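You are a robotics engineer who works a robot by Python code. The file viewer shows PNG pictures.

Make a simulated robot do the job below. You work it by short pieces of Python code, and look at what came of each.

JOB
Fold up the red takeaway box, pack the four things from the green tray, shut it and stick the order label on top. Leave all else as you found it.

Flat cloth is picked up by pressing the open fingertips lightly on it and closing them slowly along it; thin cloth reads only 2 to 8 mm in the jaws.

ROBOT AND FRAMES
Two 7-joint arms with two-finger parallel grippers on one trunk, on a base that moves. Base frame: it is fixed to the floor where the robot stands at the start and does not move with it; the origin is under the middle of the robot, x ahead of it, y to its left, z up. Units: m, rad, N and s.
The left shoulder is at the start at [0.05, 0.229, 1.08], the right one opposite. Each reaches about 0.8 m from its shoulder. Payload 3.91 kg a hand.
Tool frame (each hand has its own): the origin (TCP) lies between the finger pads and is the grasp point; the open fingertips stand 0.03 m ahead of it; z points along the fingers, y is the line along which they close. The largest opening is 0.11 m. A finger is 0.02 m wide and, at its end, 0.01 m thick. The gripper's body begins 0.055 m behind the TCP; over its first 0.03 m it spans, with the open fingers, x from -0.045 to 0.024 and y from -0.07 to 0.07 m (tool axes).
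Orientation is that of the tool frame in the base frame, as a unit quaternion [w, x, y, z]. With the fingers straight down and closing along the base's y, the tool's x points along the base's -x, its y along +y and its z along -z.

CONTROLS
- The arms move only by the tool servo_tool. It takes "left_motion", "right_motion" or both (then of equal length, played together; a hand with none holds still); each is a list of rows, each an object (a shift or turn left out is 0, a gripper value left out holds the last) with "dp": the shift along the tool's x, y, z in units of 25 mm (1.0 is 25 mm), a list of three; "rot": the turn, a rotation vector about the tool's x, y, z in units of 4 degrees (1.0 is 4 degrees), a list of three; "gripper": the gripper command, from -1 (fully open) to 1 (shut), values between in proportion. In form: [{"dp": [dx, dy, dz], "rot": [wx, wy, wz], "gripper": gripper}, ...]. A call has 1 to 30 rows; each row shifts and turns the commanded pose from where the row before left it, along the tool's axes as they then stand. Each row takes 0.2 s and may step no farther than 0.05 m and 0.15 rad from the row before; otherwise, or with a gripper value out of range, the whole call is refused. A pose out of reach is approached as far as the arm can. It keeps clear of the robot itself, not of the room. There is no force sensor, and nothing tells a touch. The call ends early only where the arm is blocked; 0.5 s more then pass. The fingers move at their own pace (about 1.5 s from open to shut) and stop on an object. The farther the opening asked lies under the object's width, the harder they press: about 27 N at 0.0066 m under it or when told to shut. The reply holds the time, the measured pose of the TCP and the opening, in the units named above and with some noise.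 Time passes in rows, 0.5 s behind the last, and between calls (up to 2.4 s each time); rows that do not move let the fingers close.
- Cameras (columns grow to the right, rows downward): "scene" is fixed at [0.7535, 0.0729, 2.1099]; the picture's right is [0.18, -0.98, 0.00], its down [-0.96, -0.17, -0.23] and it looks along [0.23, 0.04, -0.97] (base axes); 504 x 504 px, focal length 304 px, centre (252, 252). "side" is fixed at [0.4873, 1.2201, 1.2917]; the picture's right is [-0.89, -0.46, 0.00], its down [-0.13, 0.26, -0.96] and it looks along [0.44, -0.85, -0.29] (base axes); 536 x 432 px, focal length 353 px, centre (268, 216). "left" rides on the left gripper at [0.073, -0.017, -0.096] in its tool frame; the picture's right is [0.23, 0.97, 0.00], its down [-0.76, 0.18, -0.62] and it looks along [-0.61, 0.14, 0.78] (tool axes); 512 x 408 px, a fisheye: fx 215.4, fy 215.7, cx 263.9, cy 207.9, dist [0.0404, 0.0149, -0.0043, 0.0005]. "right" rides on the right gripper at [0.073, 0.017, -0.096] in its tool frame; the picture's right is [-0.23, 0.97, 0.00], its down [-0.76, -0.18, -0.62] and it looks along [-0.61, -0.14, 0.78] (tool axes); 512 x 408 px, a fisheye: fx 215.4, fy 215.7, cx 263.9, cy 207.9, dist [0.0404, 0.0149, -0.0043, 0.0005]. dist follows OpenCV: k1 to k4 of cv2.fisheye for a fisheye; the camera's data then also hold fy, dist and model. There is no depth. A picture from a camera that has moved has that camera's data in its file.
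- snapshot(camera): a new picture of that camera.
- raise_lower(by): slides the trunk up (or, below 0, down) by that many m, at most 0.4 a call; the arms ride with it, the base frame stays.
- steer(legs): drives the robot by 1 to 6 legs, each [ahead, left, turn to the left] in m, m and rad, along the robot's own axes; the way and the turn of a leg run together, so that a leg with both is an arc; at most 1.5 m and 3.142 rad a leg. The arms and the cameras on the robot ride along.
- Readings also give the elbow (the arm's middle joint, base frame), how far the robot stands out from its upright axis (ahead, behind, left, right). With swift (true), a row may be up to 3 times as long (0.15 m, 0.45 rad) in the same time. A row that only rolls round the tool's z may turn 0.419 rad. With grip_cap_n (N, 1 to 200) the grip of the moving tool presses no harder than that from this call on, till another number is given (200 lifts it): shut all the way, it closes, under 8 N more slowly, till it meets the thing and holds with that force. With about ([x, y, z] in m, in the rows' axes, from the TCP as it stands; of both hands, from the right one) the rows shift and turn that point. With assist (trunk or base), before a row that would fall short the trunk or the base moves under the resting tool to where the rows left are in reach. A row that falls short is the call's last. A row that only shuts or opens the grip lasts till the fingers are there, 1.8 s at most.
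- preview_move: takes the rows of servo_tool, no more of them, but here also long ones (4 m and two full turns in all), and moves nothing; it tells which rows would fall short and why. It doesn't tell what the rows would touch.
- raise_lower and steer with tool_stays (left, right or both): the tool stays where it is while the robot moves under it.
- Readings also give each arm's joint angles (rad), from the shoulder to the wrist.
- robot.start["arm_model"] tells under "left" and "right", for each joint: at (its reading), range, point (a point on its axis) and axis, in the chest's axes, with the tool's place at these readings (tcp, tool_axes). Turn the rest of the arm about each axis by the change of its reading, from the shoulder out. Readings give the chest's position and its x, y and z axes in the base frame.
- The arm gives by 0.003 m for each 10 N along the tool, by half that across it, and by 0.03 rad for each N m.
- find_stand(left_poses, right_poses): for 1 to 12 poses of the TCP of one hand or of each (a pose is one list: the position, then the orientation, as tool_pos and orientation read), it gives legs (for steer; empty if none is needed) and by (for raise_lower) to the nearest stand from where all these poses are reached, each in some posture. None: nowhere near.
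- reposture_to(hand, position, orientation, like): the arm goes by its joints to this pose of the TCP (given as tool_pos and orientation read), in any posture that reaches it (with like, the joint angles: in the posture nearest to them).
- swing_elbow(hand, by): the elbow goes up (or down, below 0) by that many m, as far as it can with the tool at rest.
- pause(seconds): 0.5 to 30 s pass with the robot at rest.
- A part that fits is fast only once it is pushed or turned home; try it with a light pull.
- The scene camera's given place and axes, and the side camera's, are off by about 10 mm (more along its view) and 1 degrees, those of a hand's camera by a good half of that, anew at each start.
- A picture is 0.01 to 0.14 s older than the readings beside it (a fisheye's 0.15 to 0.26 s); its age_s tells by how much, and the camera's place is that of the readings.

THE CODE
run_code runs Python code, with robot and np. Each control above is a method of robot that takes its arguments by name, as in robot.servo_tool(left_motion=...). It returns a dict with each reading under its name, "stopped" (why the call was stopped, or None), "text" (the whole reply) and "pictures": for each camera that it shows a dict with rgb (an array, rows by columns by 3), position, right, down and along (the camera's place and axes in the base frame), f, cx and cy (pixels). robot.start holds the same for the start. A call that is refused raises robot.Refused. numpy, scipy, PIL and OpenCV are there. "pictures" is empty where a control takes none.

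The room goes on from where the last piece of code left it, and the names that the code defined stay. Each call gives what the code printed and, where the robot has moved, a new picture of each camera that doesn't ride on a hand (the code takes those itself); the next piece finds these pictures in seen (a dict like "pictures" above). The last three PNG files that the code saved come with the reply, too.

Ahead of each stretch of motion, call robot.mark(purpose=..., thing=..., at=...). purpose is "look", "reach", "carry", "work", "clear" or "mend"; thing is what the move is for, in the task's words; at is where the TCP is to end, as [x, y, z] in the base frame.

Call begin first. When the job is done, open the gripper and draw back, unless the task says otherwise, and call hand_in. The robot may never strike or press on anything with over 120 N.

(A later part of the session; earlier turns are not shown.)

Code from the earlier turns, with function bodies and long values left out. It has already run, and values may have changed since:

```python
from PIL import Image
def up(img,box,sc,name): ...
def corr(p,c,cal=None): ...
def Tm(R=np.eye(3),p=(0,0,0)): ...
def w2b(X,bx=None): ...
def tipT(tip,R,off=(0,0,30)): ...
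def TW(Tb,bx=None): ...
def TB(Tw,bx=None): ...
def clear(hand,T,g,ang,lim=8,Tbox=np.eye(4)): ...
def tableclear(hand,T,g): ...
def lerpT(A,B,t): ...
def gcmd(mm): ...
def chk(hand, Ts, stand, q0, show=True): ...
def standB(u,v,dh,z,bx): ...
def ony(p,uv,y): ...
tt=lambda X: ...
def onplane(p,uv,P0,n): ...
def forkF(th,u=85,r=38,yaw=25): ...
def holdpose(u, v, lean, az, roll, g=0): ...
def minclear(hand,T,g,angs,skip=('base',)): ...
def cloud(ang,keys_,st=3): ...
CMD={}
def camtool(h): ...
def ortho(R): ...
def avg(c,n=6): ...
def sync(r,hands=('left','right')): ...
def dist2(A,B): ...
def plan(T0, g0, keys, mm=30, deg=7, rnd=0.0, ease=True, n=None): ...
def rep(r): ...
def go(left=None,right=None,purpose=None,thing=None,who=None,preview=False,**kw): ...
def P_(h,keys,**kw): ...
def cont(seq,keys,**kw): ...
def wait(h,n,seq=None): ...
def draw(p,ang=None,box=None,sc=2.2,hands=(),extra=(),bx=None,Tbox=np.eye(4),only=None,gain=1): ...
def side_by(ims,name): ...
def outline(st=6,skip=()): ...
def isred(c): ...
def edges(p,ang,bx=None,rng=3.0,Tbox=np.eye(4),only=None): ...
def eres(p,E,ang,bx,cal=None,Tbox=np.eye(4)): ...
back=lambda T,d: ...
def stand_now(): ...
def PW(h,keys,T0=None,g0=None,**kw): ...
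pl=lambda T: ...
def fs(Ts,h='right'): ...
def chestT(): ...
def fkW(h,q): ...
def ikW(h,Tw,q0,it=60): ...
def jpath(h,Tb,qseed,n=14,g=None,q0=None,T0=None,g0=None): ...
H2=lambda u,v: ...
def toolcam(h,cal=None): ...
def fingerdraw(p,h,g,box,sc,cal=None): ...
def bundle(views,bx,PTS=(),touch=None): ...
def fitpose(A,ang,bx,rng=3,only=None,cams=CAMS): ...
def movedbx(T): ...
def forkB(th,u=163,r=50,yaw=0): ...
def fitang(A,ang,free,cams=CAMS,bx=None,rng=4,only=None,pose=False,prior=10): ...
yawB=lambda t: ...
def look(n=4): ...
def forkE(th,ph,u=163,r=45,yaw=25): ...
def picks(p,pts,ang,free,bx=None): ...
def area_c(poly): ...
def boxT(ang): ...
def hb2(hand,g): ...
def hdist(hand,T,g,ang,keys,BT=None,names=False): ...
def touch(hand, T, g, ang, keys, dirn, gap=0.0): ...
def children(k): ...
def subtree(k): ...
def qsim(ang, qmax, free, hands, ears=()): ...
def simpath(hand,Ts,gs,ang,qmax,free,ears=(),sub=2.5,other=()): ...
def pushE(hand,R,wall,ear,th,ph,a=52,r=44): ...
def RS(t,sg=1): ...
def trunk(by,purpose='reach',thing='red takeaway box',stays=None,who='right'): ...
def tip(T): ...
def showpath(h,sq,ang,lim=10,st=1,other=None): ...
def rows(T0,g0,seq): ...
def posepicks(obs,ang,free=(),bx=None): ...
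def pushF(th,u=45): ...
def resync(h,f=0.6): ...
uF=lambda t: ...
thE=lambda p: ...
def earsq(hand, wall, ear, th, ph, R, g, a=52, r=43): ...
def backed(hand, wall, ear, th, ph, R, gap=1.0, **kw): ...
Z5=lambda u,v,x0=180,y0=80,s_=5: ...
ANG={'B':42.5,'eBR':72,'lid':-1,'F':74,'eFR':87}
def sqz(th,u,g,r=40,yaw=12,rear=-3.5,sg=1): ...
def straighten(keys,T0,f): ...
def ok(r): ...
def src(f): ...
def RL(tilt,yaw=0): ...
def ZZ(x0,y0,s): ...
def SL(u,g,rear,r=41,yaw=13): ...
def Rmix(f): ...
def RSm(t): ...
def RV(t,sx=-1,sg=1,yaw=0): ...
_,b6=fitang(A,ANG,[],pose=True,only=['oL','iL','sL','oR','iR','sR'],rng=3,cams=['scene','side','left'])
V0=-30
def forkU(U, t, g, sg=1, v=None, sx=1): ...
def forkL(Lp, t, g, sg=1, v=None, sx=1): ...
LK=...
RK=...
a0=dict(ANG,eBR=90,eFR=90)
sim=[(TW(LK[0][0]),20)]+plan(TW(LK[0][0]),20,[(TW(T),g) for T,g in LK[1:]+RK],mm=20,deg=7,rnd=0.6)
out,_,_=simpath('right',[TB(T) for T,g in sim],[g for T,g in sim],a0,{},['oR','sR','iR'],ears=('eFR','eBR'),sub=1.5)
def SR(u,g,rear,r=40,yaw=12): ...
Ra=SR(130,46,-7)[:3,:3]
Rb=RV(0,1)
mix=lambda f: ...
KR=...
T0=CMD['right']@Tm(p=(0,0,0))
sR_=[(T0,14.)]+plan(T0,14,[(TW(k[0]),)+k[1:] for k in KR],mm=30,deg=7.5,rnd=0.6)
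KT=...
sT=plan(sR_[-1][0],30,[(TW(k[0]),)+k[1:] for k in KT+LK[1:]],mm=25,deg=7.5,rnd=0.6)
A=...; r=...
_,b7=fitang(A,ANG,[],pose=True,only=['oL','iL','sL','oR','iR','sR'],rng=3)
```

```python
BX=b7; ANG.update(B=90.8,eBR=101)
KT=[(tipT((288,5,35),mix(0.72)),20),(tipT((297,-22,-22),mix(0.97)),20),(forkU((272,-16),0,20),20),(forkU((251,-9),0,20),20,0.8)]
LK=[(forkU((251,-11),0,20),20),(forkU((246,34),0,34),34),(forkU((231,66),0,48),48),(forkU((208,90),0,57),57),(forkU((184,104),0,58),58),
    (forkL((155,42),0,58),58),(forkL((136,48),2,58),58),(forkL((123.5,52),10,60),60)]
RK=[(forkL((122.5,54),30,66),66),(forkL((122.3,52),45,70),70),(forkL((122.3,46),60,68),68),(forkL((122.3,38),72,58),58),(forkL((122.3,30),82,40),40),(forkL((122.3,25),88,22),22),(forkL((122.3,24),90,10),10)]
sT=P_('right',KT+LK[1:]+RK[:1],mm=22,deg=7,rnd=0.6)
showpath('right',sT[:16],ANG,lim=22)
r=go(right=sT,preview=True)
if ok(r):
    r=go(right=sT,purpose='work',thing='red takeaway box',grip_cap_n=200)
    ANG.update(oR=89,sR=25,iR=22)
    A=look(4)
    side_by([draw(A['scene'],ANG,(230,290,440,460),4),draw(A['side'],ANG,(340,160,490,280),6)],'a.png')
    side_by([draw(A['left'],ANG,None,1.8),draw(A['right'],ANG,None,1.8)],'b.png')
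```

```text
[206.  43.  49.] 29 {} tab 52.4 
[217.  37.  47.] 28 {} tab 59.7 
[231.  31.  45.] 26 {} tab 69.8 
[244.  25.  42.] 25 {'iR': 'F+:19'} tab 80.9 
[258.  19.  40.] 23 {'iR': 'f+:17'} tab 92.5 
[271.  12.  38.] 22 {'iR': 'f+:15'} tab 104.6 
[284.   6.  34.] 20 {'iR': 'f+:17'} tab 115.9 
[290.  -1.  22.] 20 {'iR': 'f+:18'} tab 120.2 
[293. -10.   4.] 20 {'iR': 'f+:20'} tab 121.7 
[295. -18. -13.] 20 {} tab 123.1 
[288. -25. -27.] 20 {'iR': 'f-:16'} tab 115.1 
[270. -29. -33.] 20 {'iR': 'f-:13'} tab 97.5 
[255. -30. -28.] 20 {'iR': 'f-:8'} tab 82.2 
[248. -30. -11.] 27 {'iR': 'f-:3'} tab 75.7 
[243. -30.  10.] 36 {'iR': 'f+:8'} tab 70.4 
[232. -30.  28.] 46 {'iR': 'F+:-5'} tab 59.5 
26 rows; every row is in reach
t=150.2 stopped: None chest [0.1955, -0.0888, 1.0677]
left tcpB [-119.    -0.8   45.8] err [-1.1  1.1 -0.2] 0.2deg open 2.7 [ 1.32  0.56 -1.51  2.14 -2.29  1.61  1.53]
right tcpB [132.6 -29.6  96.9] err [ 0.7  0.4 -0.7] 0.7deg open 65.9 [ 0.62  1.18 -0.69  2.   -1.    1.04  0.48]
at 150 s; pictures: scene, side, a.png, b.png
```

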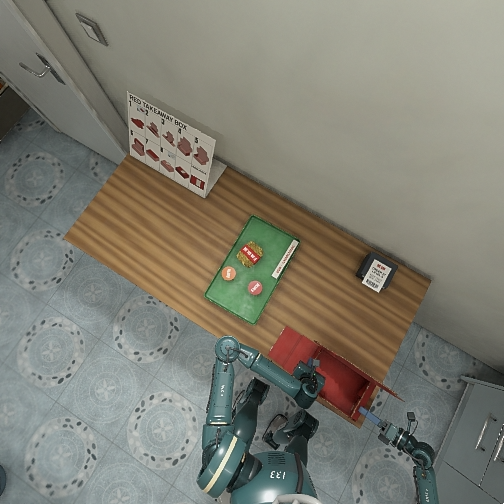

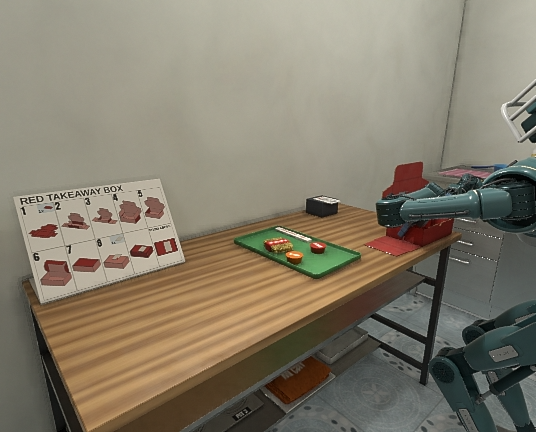

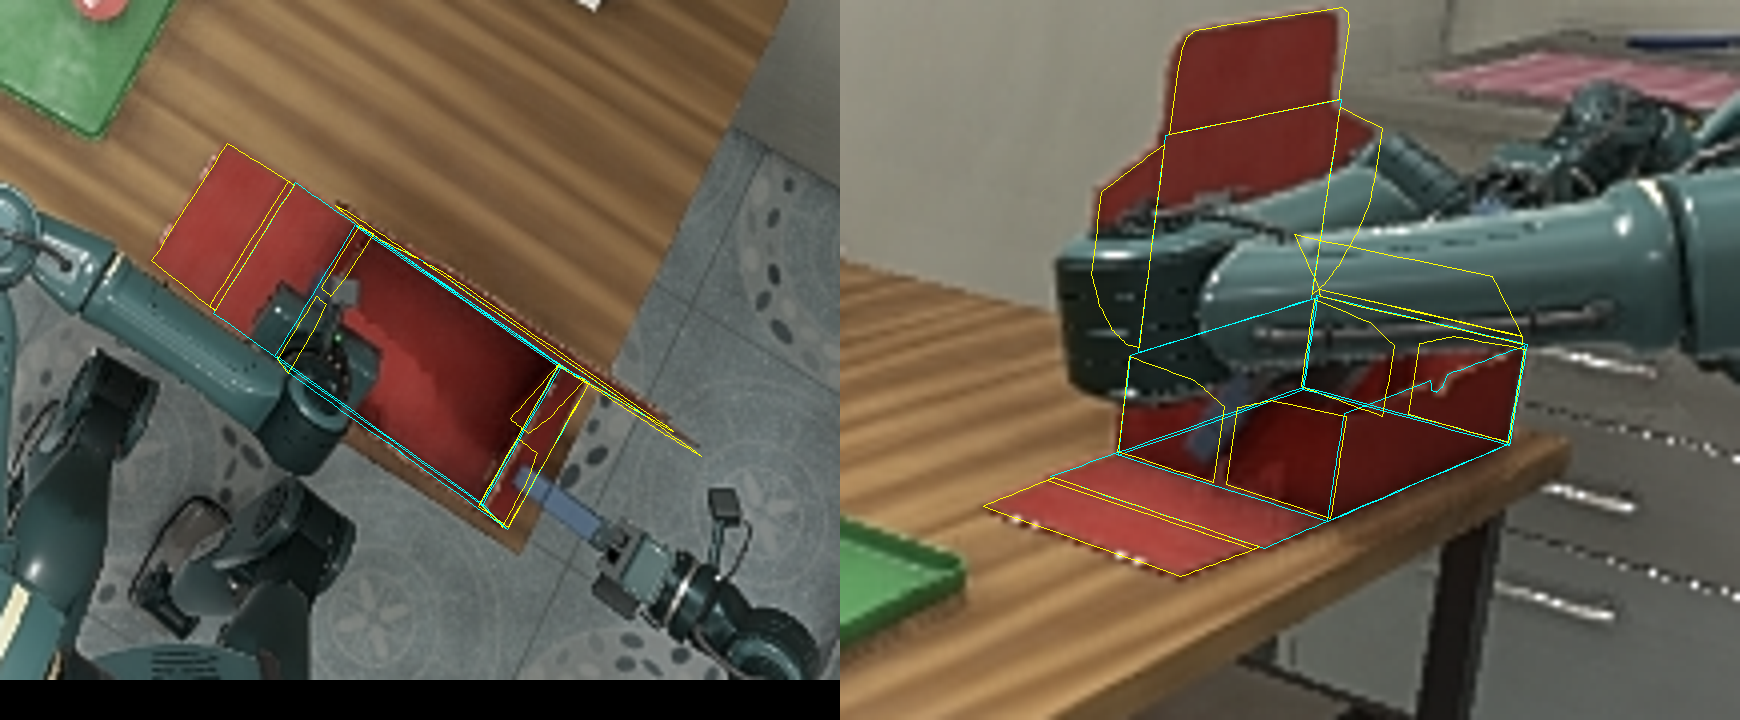

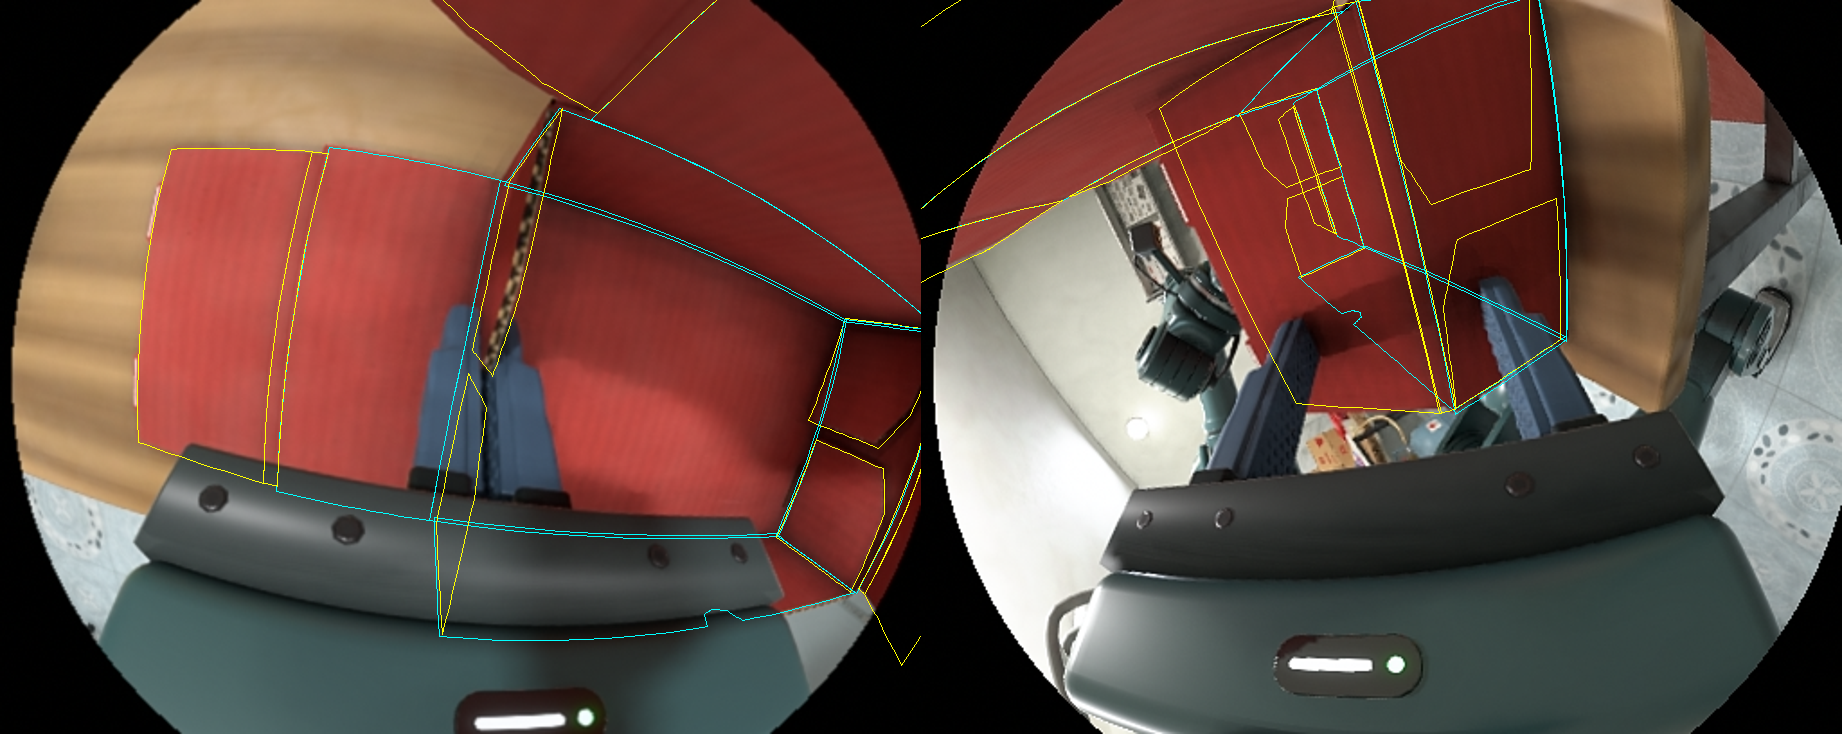

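```python
Tend=tipT((117.0,V0,24),RV(90,1))
RK2=RK[1:-1]+[(Tend,9,0.6)]
sU=P_('right',RK2,mm=12,deg=6,rnd=0.5); sU=sU+[(sU[-1][0],0.)]
print([round(g) for T,g in sU])
r=go(right=sU,preview=True)
if ok(r):
    r=go(right=sU,purpose='work',thing='red takeaway box'); print(r['text'][:200])
    ANG.update(oR=90,sR=90,iR=90,eBR=90,eFR=90)
    A=look(4)
    side_by([draw(A['scene'],ANG,(230,290,440,460),4),draw(A['side'],ANG,(340,160,490,280),6)],'a.png')
    side_by([Image.fromarray(A['left']['rgb']).resize((921,734),Image.BICUBIC),Image.fromarray(A['right']['rgb']).resize((921,734),Image.BICUBIC)],'b.png')
```

```text
[67, 68, 70, 69, 69, 67, 62, 57, 47, 34, 20, 13, 9, 0]
14 rows; every row is in reach
t=153.4 stopped: None chest [0.1943, -0.0882, 1.0687]
left tcpB [-118.9   -3.3   46.6] err [-1.  -1.4  0.6] 0.4deg open 2.7 [ 1.32  0.55 -1.51  2.14 -2.29  1.61  1.53]
right tcpB [112.1 -31.1  60.6] err [-4.9 -1.1  6.6] 1.3deg open 21.1 [ 1.17  0.76 -1.16  2.06 -1.76  1.79  1.24]
time_s: 153.4
left_tool_pos: [0.6154, -0.1862, 0.8493]
left_orientation: [0.051, 0.947, -0.2, 0.246]
left_opening: 0.0027
left_joint angles: [1.325, 0.55, -1.51, 2.136, -2.292, 1.611, 1.531]
left_elbo
at 153 s; pictures: scene, side, a.png, b.png
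```

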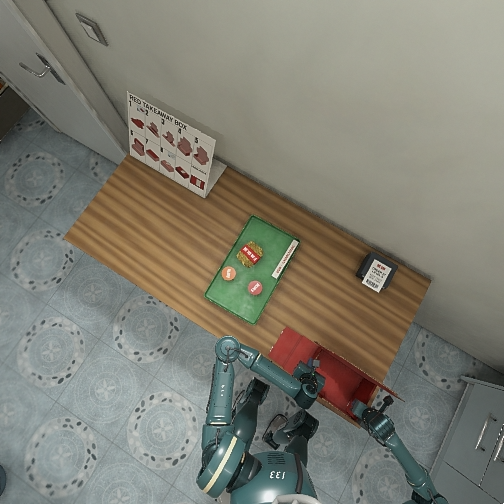

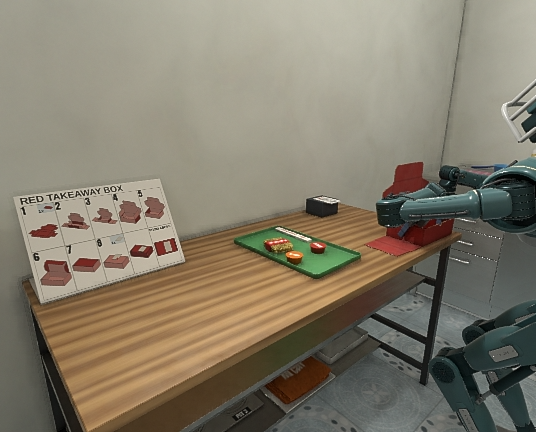

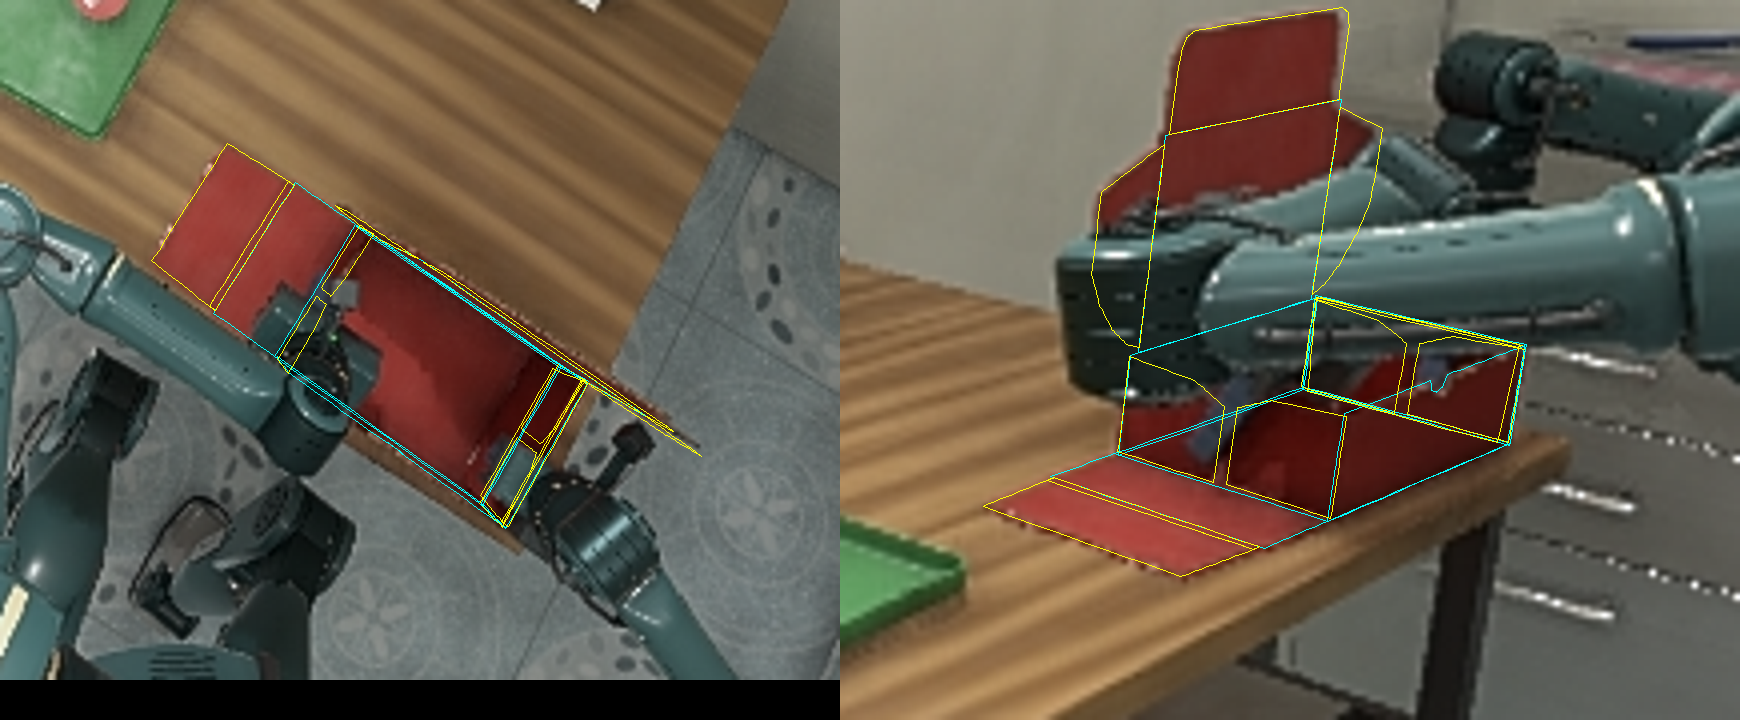

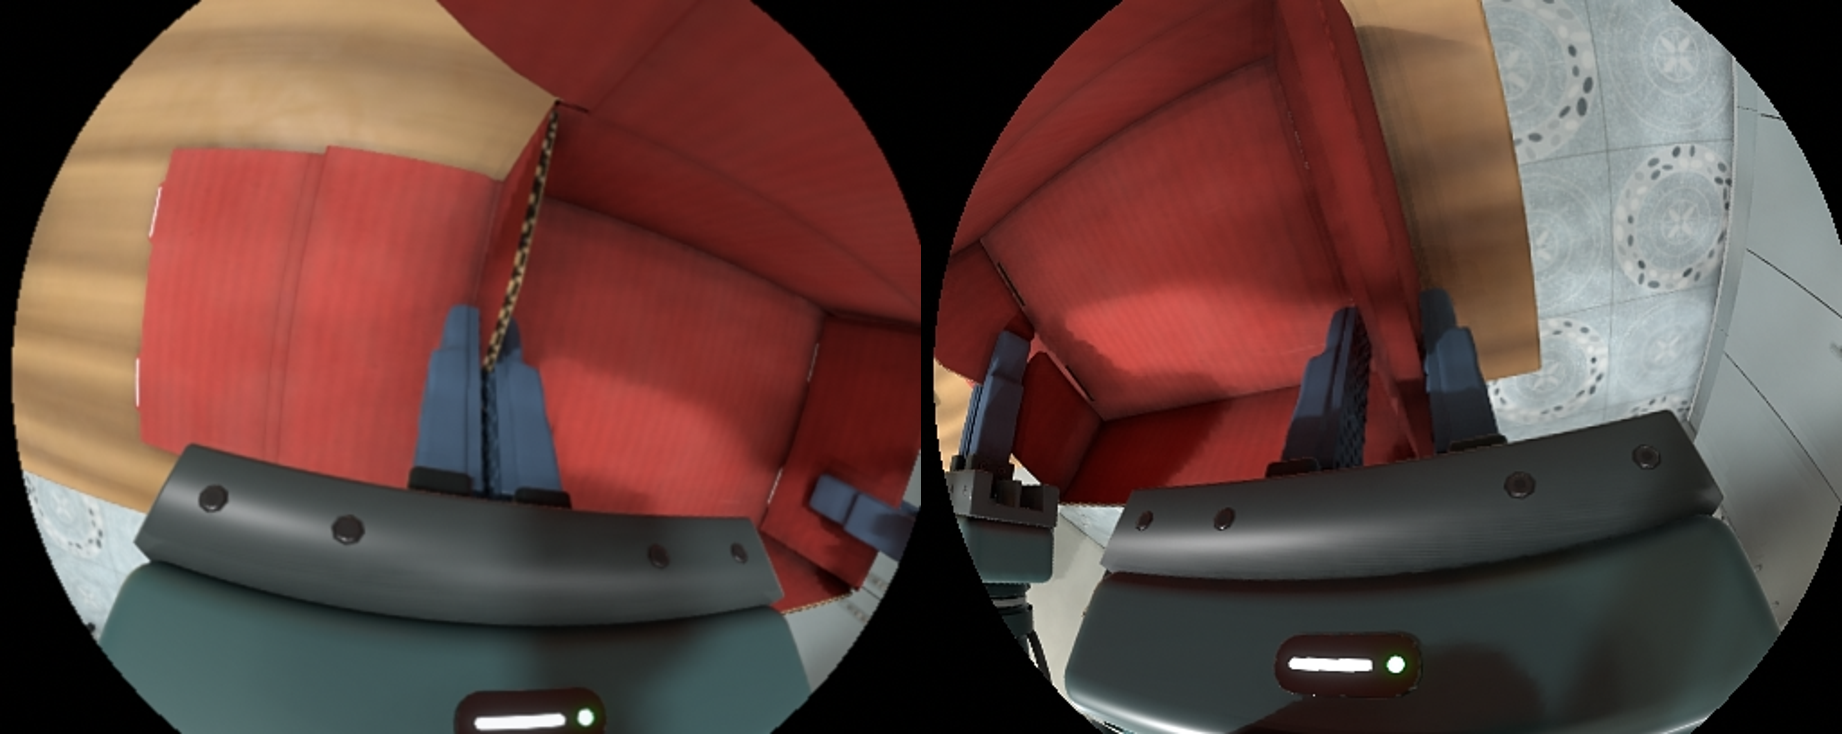

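```python
sV=P_('right',[(tipT((114,V0-0.5,33),RV(87,1)),0)],n=3,ease=False); sV=wait('right',1,sV)
r=go(right=sV,purpose='work',thing='red takeaway box')
A=look(4)
side_by([Image.fromarray(A['left']['rgb']).resize((921,734),Image.BICUBIC),Image.fromarray(A['right']['rgb']).resize((921,734),Image.BICUBIC)],'b.png')
```

```text
t=154.8 stopped: None chest [0.1942, -0.0889, 1.0679]
left tcpB [-118.5   -3.    46.6] err [-0.6 -1.1  0.6] 0.3deg open 2.7 [ 1.32  0.55 -1.51  2.14 -2.29  1.61  1.53]
right tcpB [115.2 -30.3  60.9] err [-0.4  0.2 -2.1] 0.2deg open 17.2 [ 1.16  0.78 -1.14  2.06 -1.74  1.77  1.23]
at 155 s; pictures: scene, side, b.png
```

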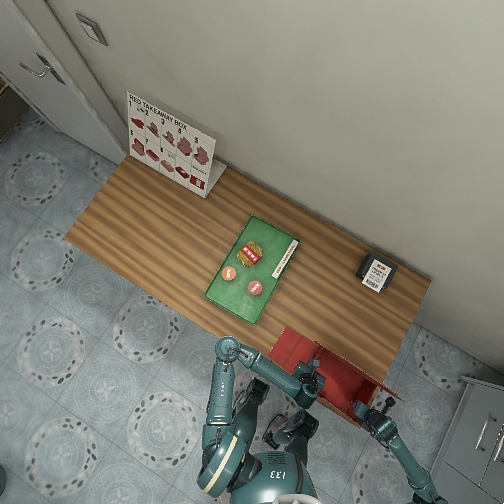

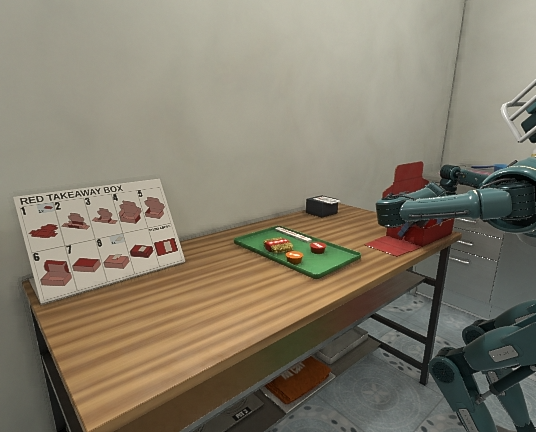

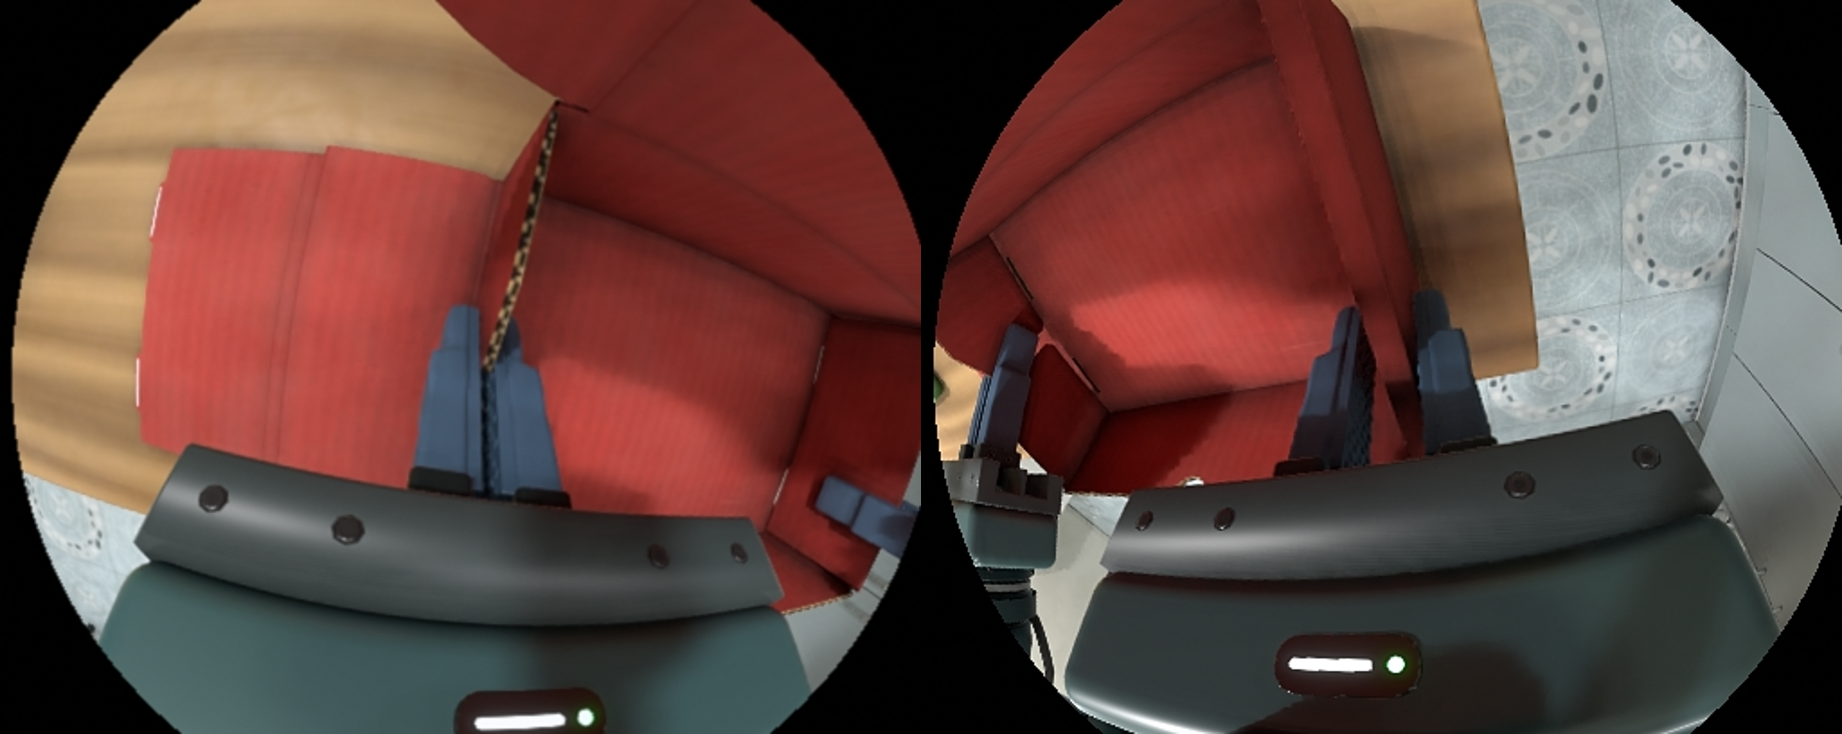

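```python
A=look(6)
side_by([Image.fromarray(np.clip(A['left']['rgb']*1.5,0,255).astype(np.uint8)).crop((390,150,512,345)).resize((610,975),Image.BICUBIC),draw(A['left'],ANG,(390,150,512,345),5,gain=1.5,only=['base','iR','sR'])],'a.png')
side_by([Image.fromarray(np.clip(A['right']['rgb']*1.5,0,255).astype(np.uint8)).crop((160,0,340,270)).resize((720,1080),Image.BICUBIC),draw(A['right'],ANG,(160,0,340,270),4,gain=1.5,only=['base','iR','sR','oR'])],'b.png')
```

```text
at 155 s; pictures: a.png, b.png
```

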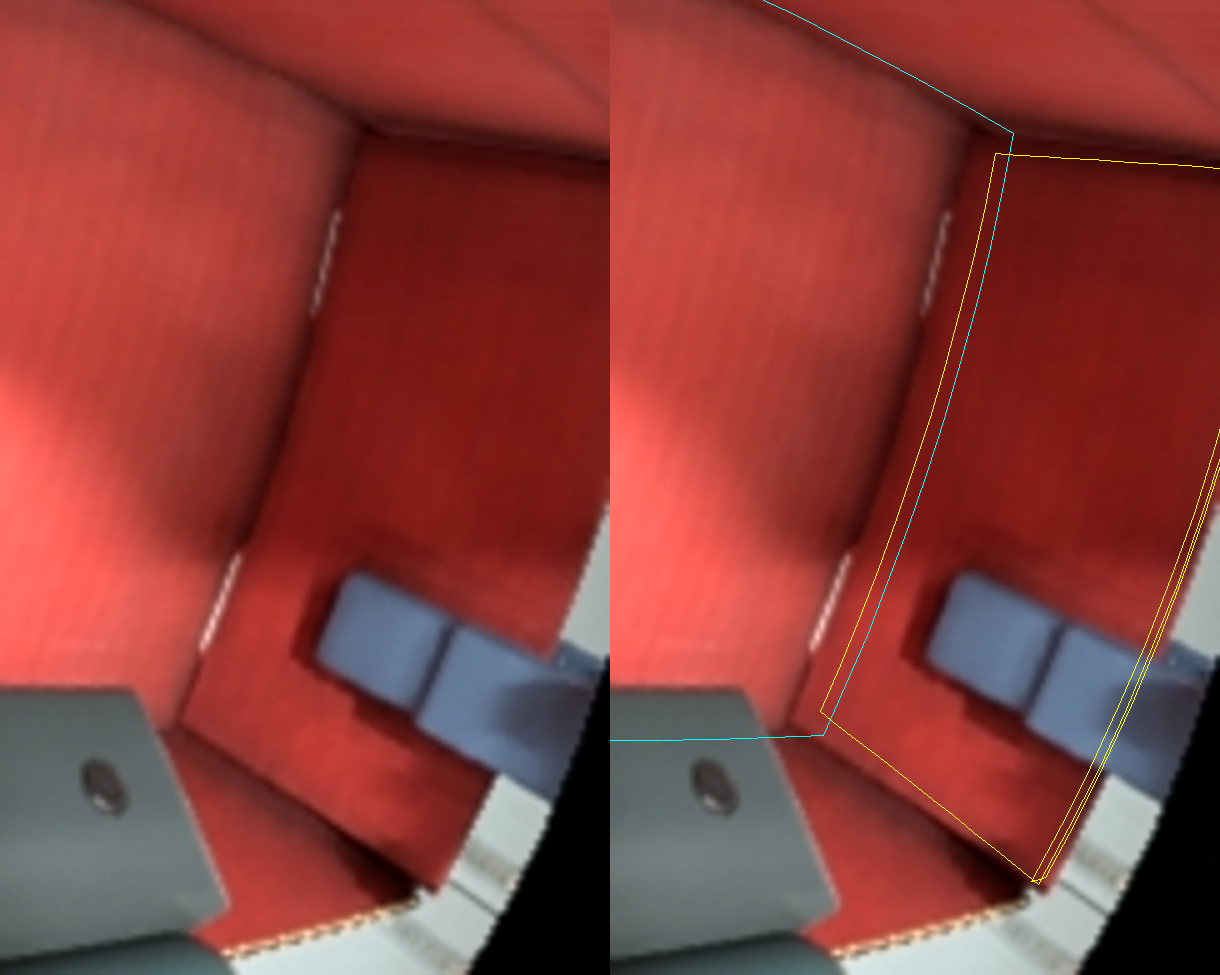

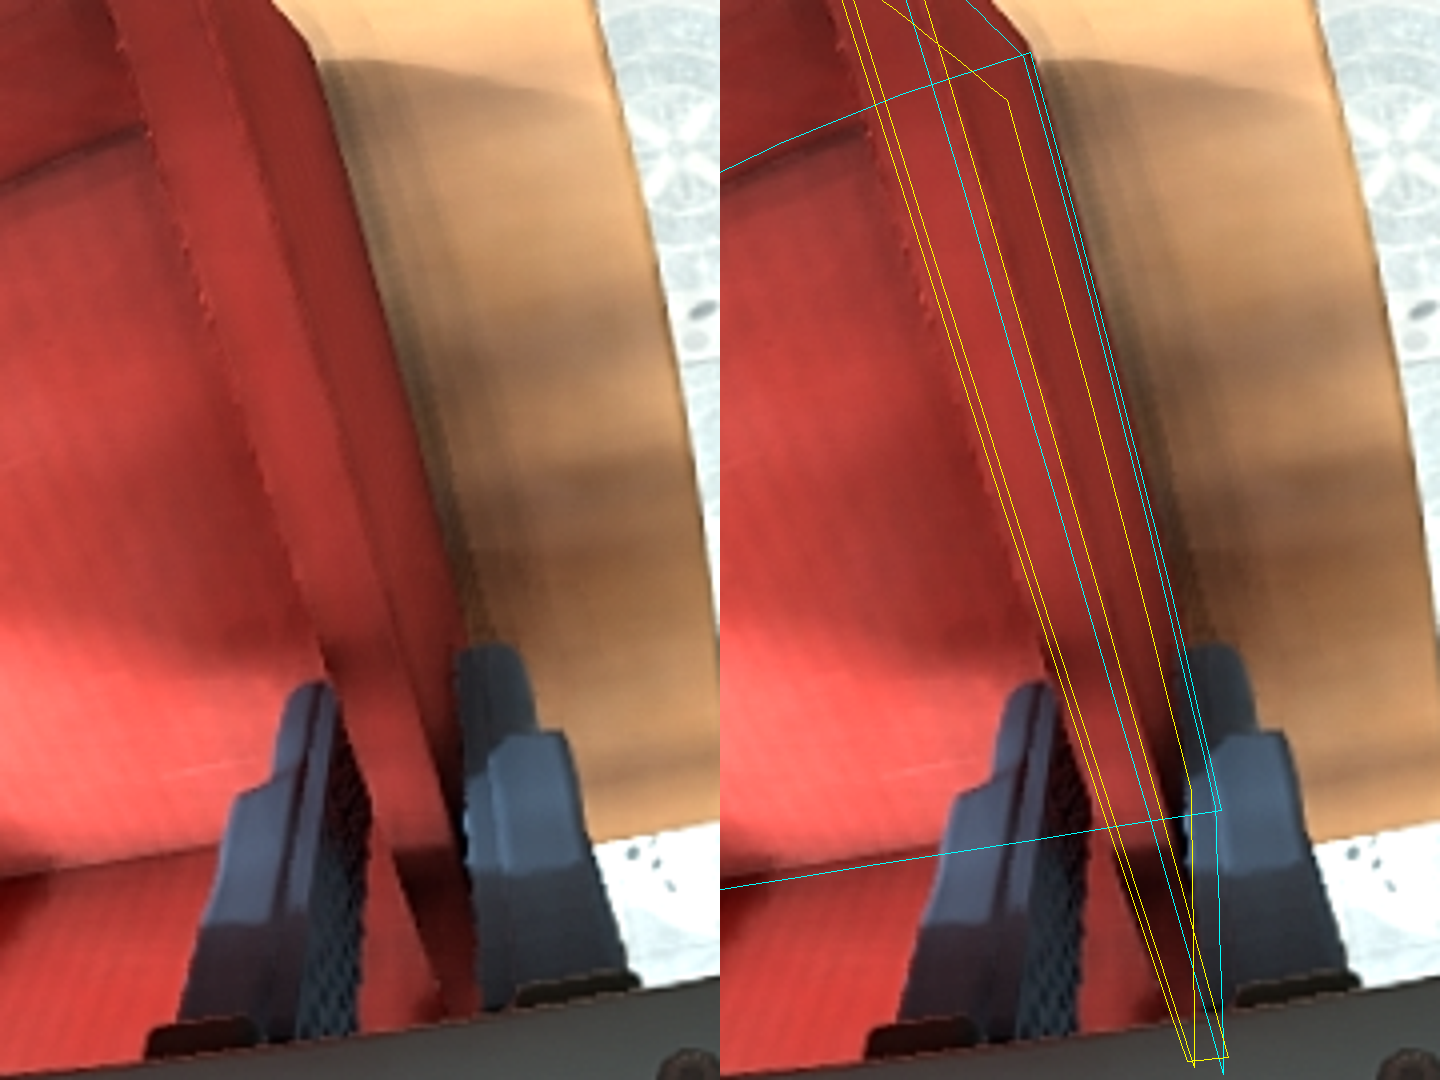

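```python
Ta=TB(CMD['right']); Tb_=tipT((113,V0,13),RV(90,1))
sV=[(TW(lerpT(Ta,tipT((112,V0,31),RV(88,1)),1)),26.),(TW(lerpT(tipT((112,V0,31),RV(88,1)),Tb_,0.15)),28.5),(TW(lerpT(tipT((111,V0,31),RV(88,1)),tipT((110.5,V0,13),RV(90,1)),0.6)),28.5),(TW(tipT((110.5,V0,13),RV(90,1))),28.5),
    (TW(tipT((113,V0,13),RV(90,1))),14.),(TW(tipT((116,V0,13.5),RV(90,1))),0.),(TW(tipT((116.5,V0,14),RV(90,1))),0.),(TW(tipT((116.5,V0,14),RV(90,1))),0.)]
r=go(right=sV,purpose='work',thing='red takeaway box')
A=look(5)
side_by([Image.fromarray(np.clip(A['left']['rgb']*1.5,0,255).astype(np.uint8)).crop((390,150,512,345)).resize((610,975),Image.BICUBIC),Image.fromarray(np.clip(A['right']['rgb']*1.5,0,255).astype(np.uint8)).crop((160,0,340,270)).resize((650,975),Image.BICUBIC)],'a.png')
```

```text
t=156.6 stopped: None chest [0.1961, -0.0885, 1.0706]
left tcpB [-119.3   -2.9   46.6] err [-1.4 -1.   0.6] 0.2deg open 2.7 [ 1.32  0.55 -1.51  2.14 -2.3   1.6   1.53]
right tcpB [116.3 -29.7  44.7] err [-0.2  0.3  0.7] 0.2deg open 8.7 [ 1.16  0.76 -1.2   2.05 -1.8   1.77  1.24]
at 157 s; pictures: scene, side, a.png
```

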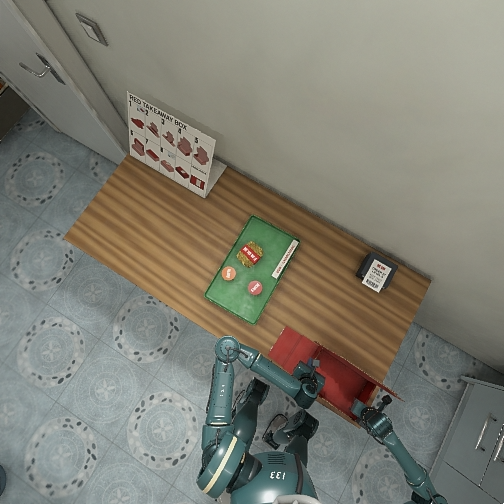

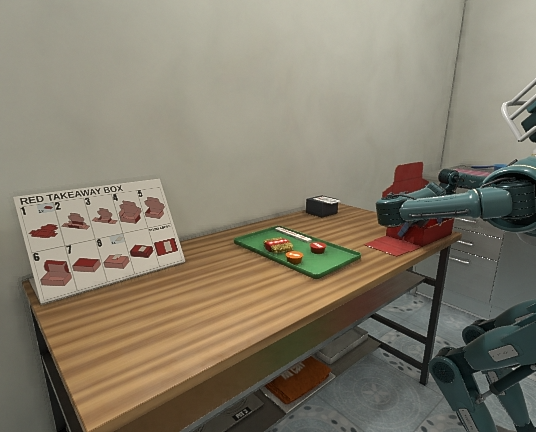

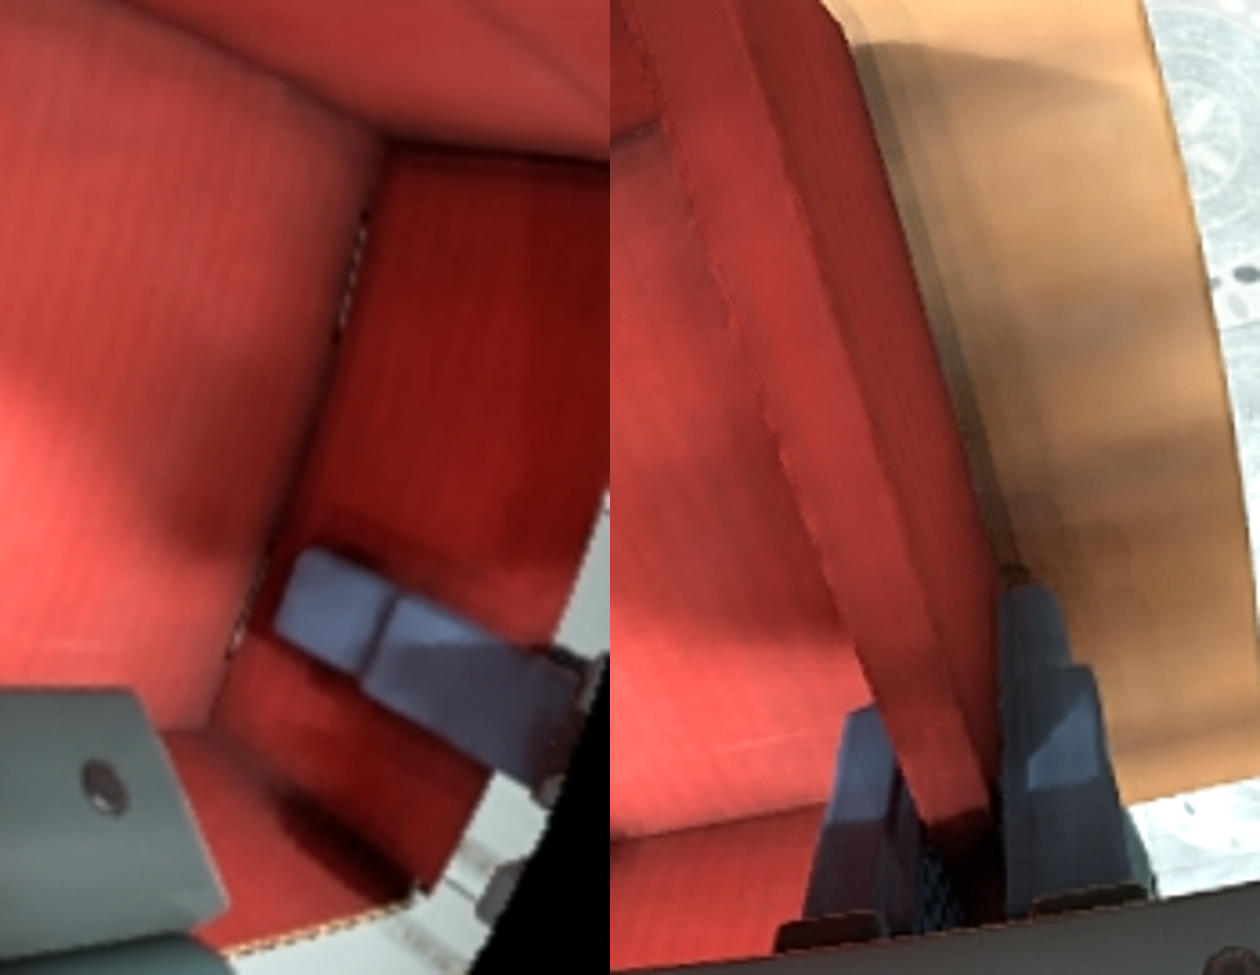

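```python
Tq=lambda w:TW(tipT((116.7,V0,w),RV(90,1)))
r=go(right=[(Tq(11),0.),(Tq(8.5),0.),(Tq(8.5),0.)],purpose='work',thing='red takeaway box')
P1=avg('left',5)
r=go(right=[(Tq(12),20.),(Tq(14),20.)],purpose='work',thing='red takeaway box')
A=look(5)
cr=lambda p,b,s,g=1.5:Image.fromarray(np.clip(p['rgb']*float(g),0,255).astype(np.uint8)).crop(b).resize((int((b[2]-b[0])*s),int((b[3]-b[1])*s)),Image.BICUBIC)
side_by([cr(P1,(390,150,512,345),5),cr(A['left'],(390,150,512,345),5),cr(A['right'],(160,0,340,270),3.6)],'a.png')
```

```text
t=157.3 stopped: None chest [0.1954, -0.0879, 1.0707]
left tcpB [-119.4   -3.    46.6] err [-1.5 -1.   0.6] 0.2deg open 2.7 [ 1.32  0.55 -1.52  2.13 -2.3   1.6   1.53]
right tcpB [116.3 -29.7  44.7] err [-0.4  0.3  6.2] 0.2deg open 8.7 [ 1.16  0.76 -1.2   2.05 -1.8   1.77  1.23]
t=158.0 stopped: None chest [0.1948, -0.0885, 1.0719]
left tcpB [-119.3   -2.9   46.6] err [-1.4 -1.   0.6] 0.2deg open 2.7 [ 1.32  0.55 -1.51  2.14 -2.3   1.6   1.53]
right tcpB [116.8 -29.4  43.1] err [ 0.1  0.6 -0.9] 0.1deg open 20.0 [ 1.15  0.76 -1.2   2.05 -1.81  1.77  1.23]
at 158 s; pictures: scene, side, a.png
```

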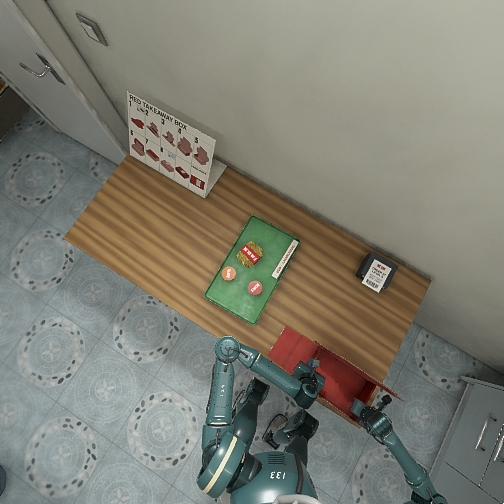

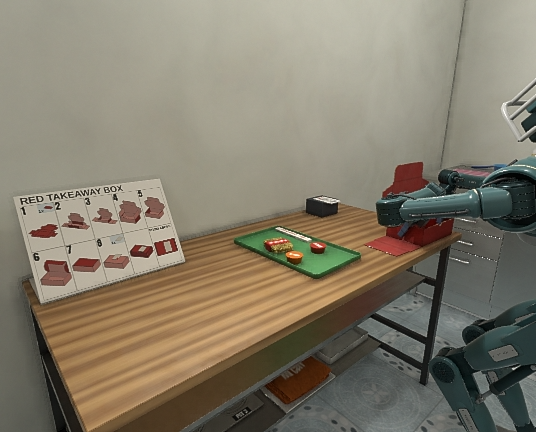

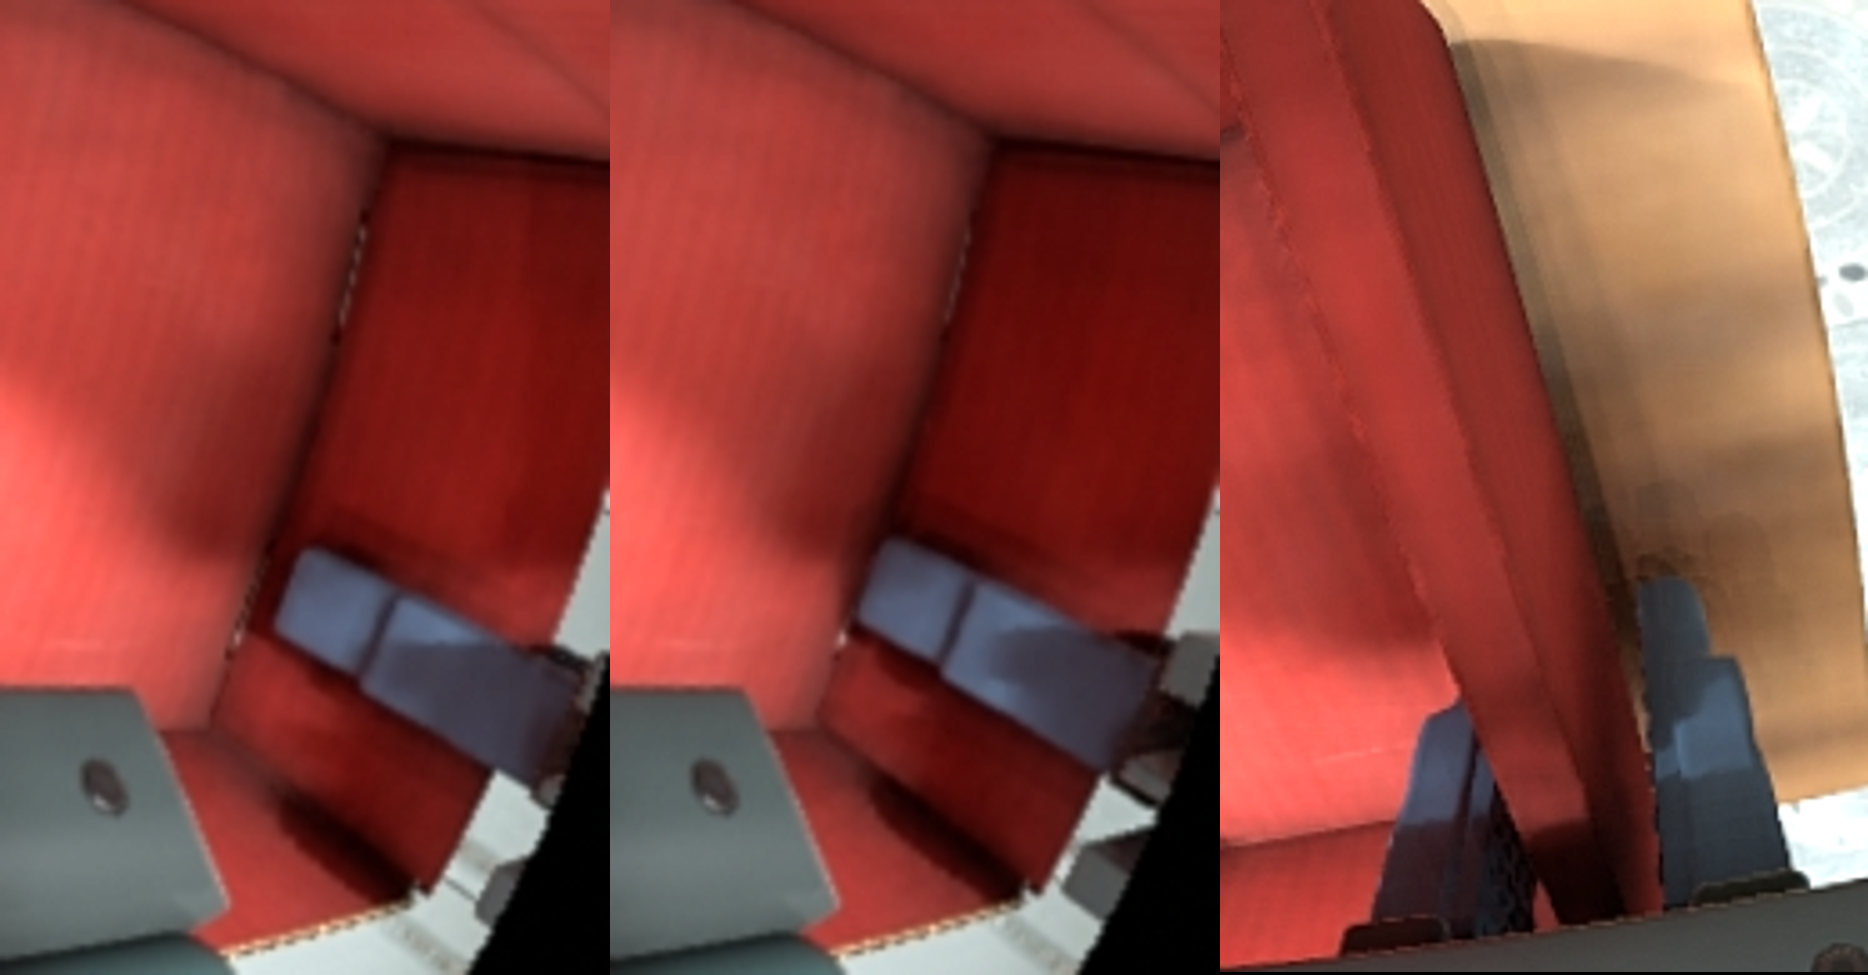

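```python
A=look(14)
def enh(p,b,s,lo=None,hi=None):
    im=p['rgb'][b[1]:b[3],b[0]:b[2]].astype(float); lo=np.percentile(im,1) if lo is None else lo; hi=np.percentile(im[...,0],92) if hi is None else hi
    return Image.fromarray((np.clip((im-lo)/(hi-lo),0,1)**0.8*255).astype(np.uint8)).resize((int((b[2]-b[0])*s),int((b[3]-b[1])*s)),Image.LANCZOS)
side_by([enh(P1,(440,170,480,230),14),enh(A['left'],(440,170,480,230),14),enh(A['left'],(460,240,512,340),8.4)],'a.png')
side_by([enh(A['scene'],(335,375,385,425),16),enh(A['side'],(425,195,470,245),16)],'b.png')
print(np.round(w2b(corr(A['left'],'left')['position'])),np.round(w2b(corr(A['right'],'right')['position'])))
```

```text
[-139.   20.  159.] [133.  42. 138.]
at 158 s; pictures: a.png, b.png
```

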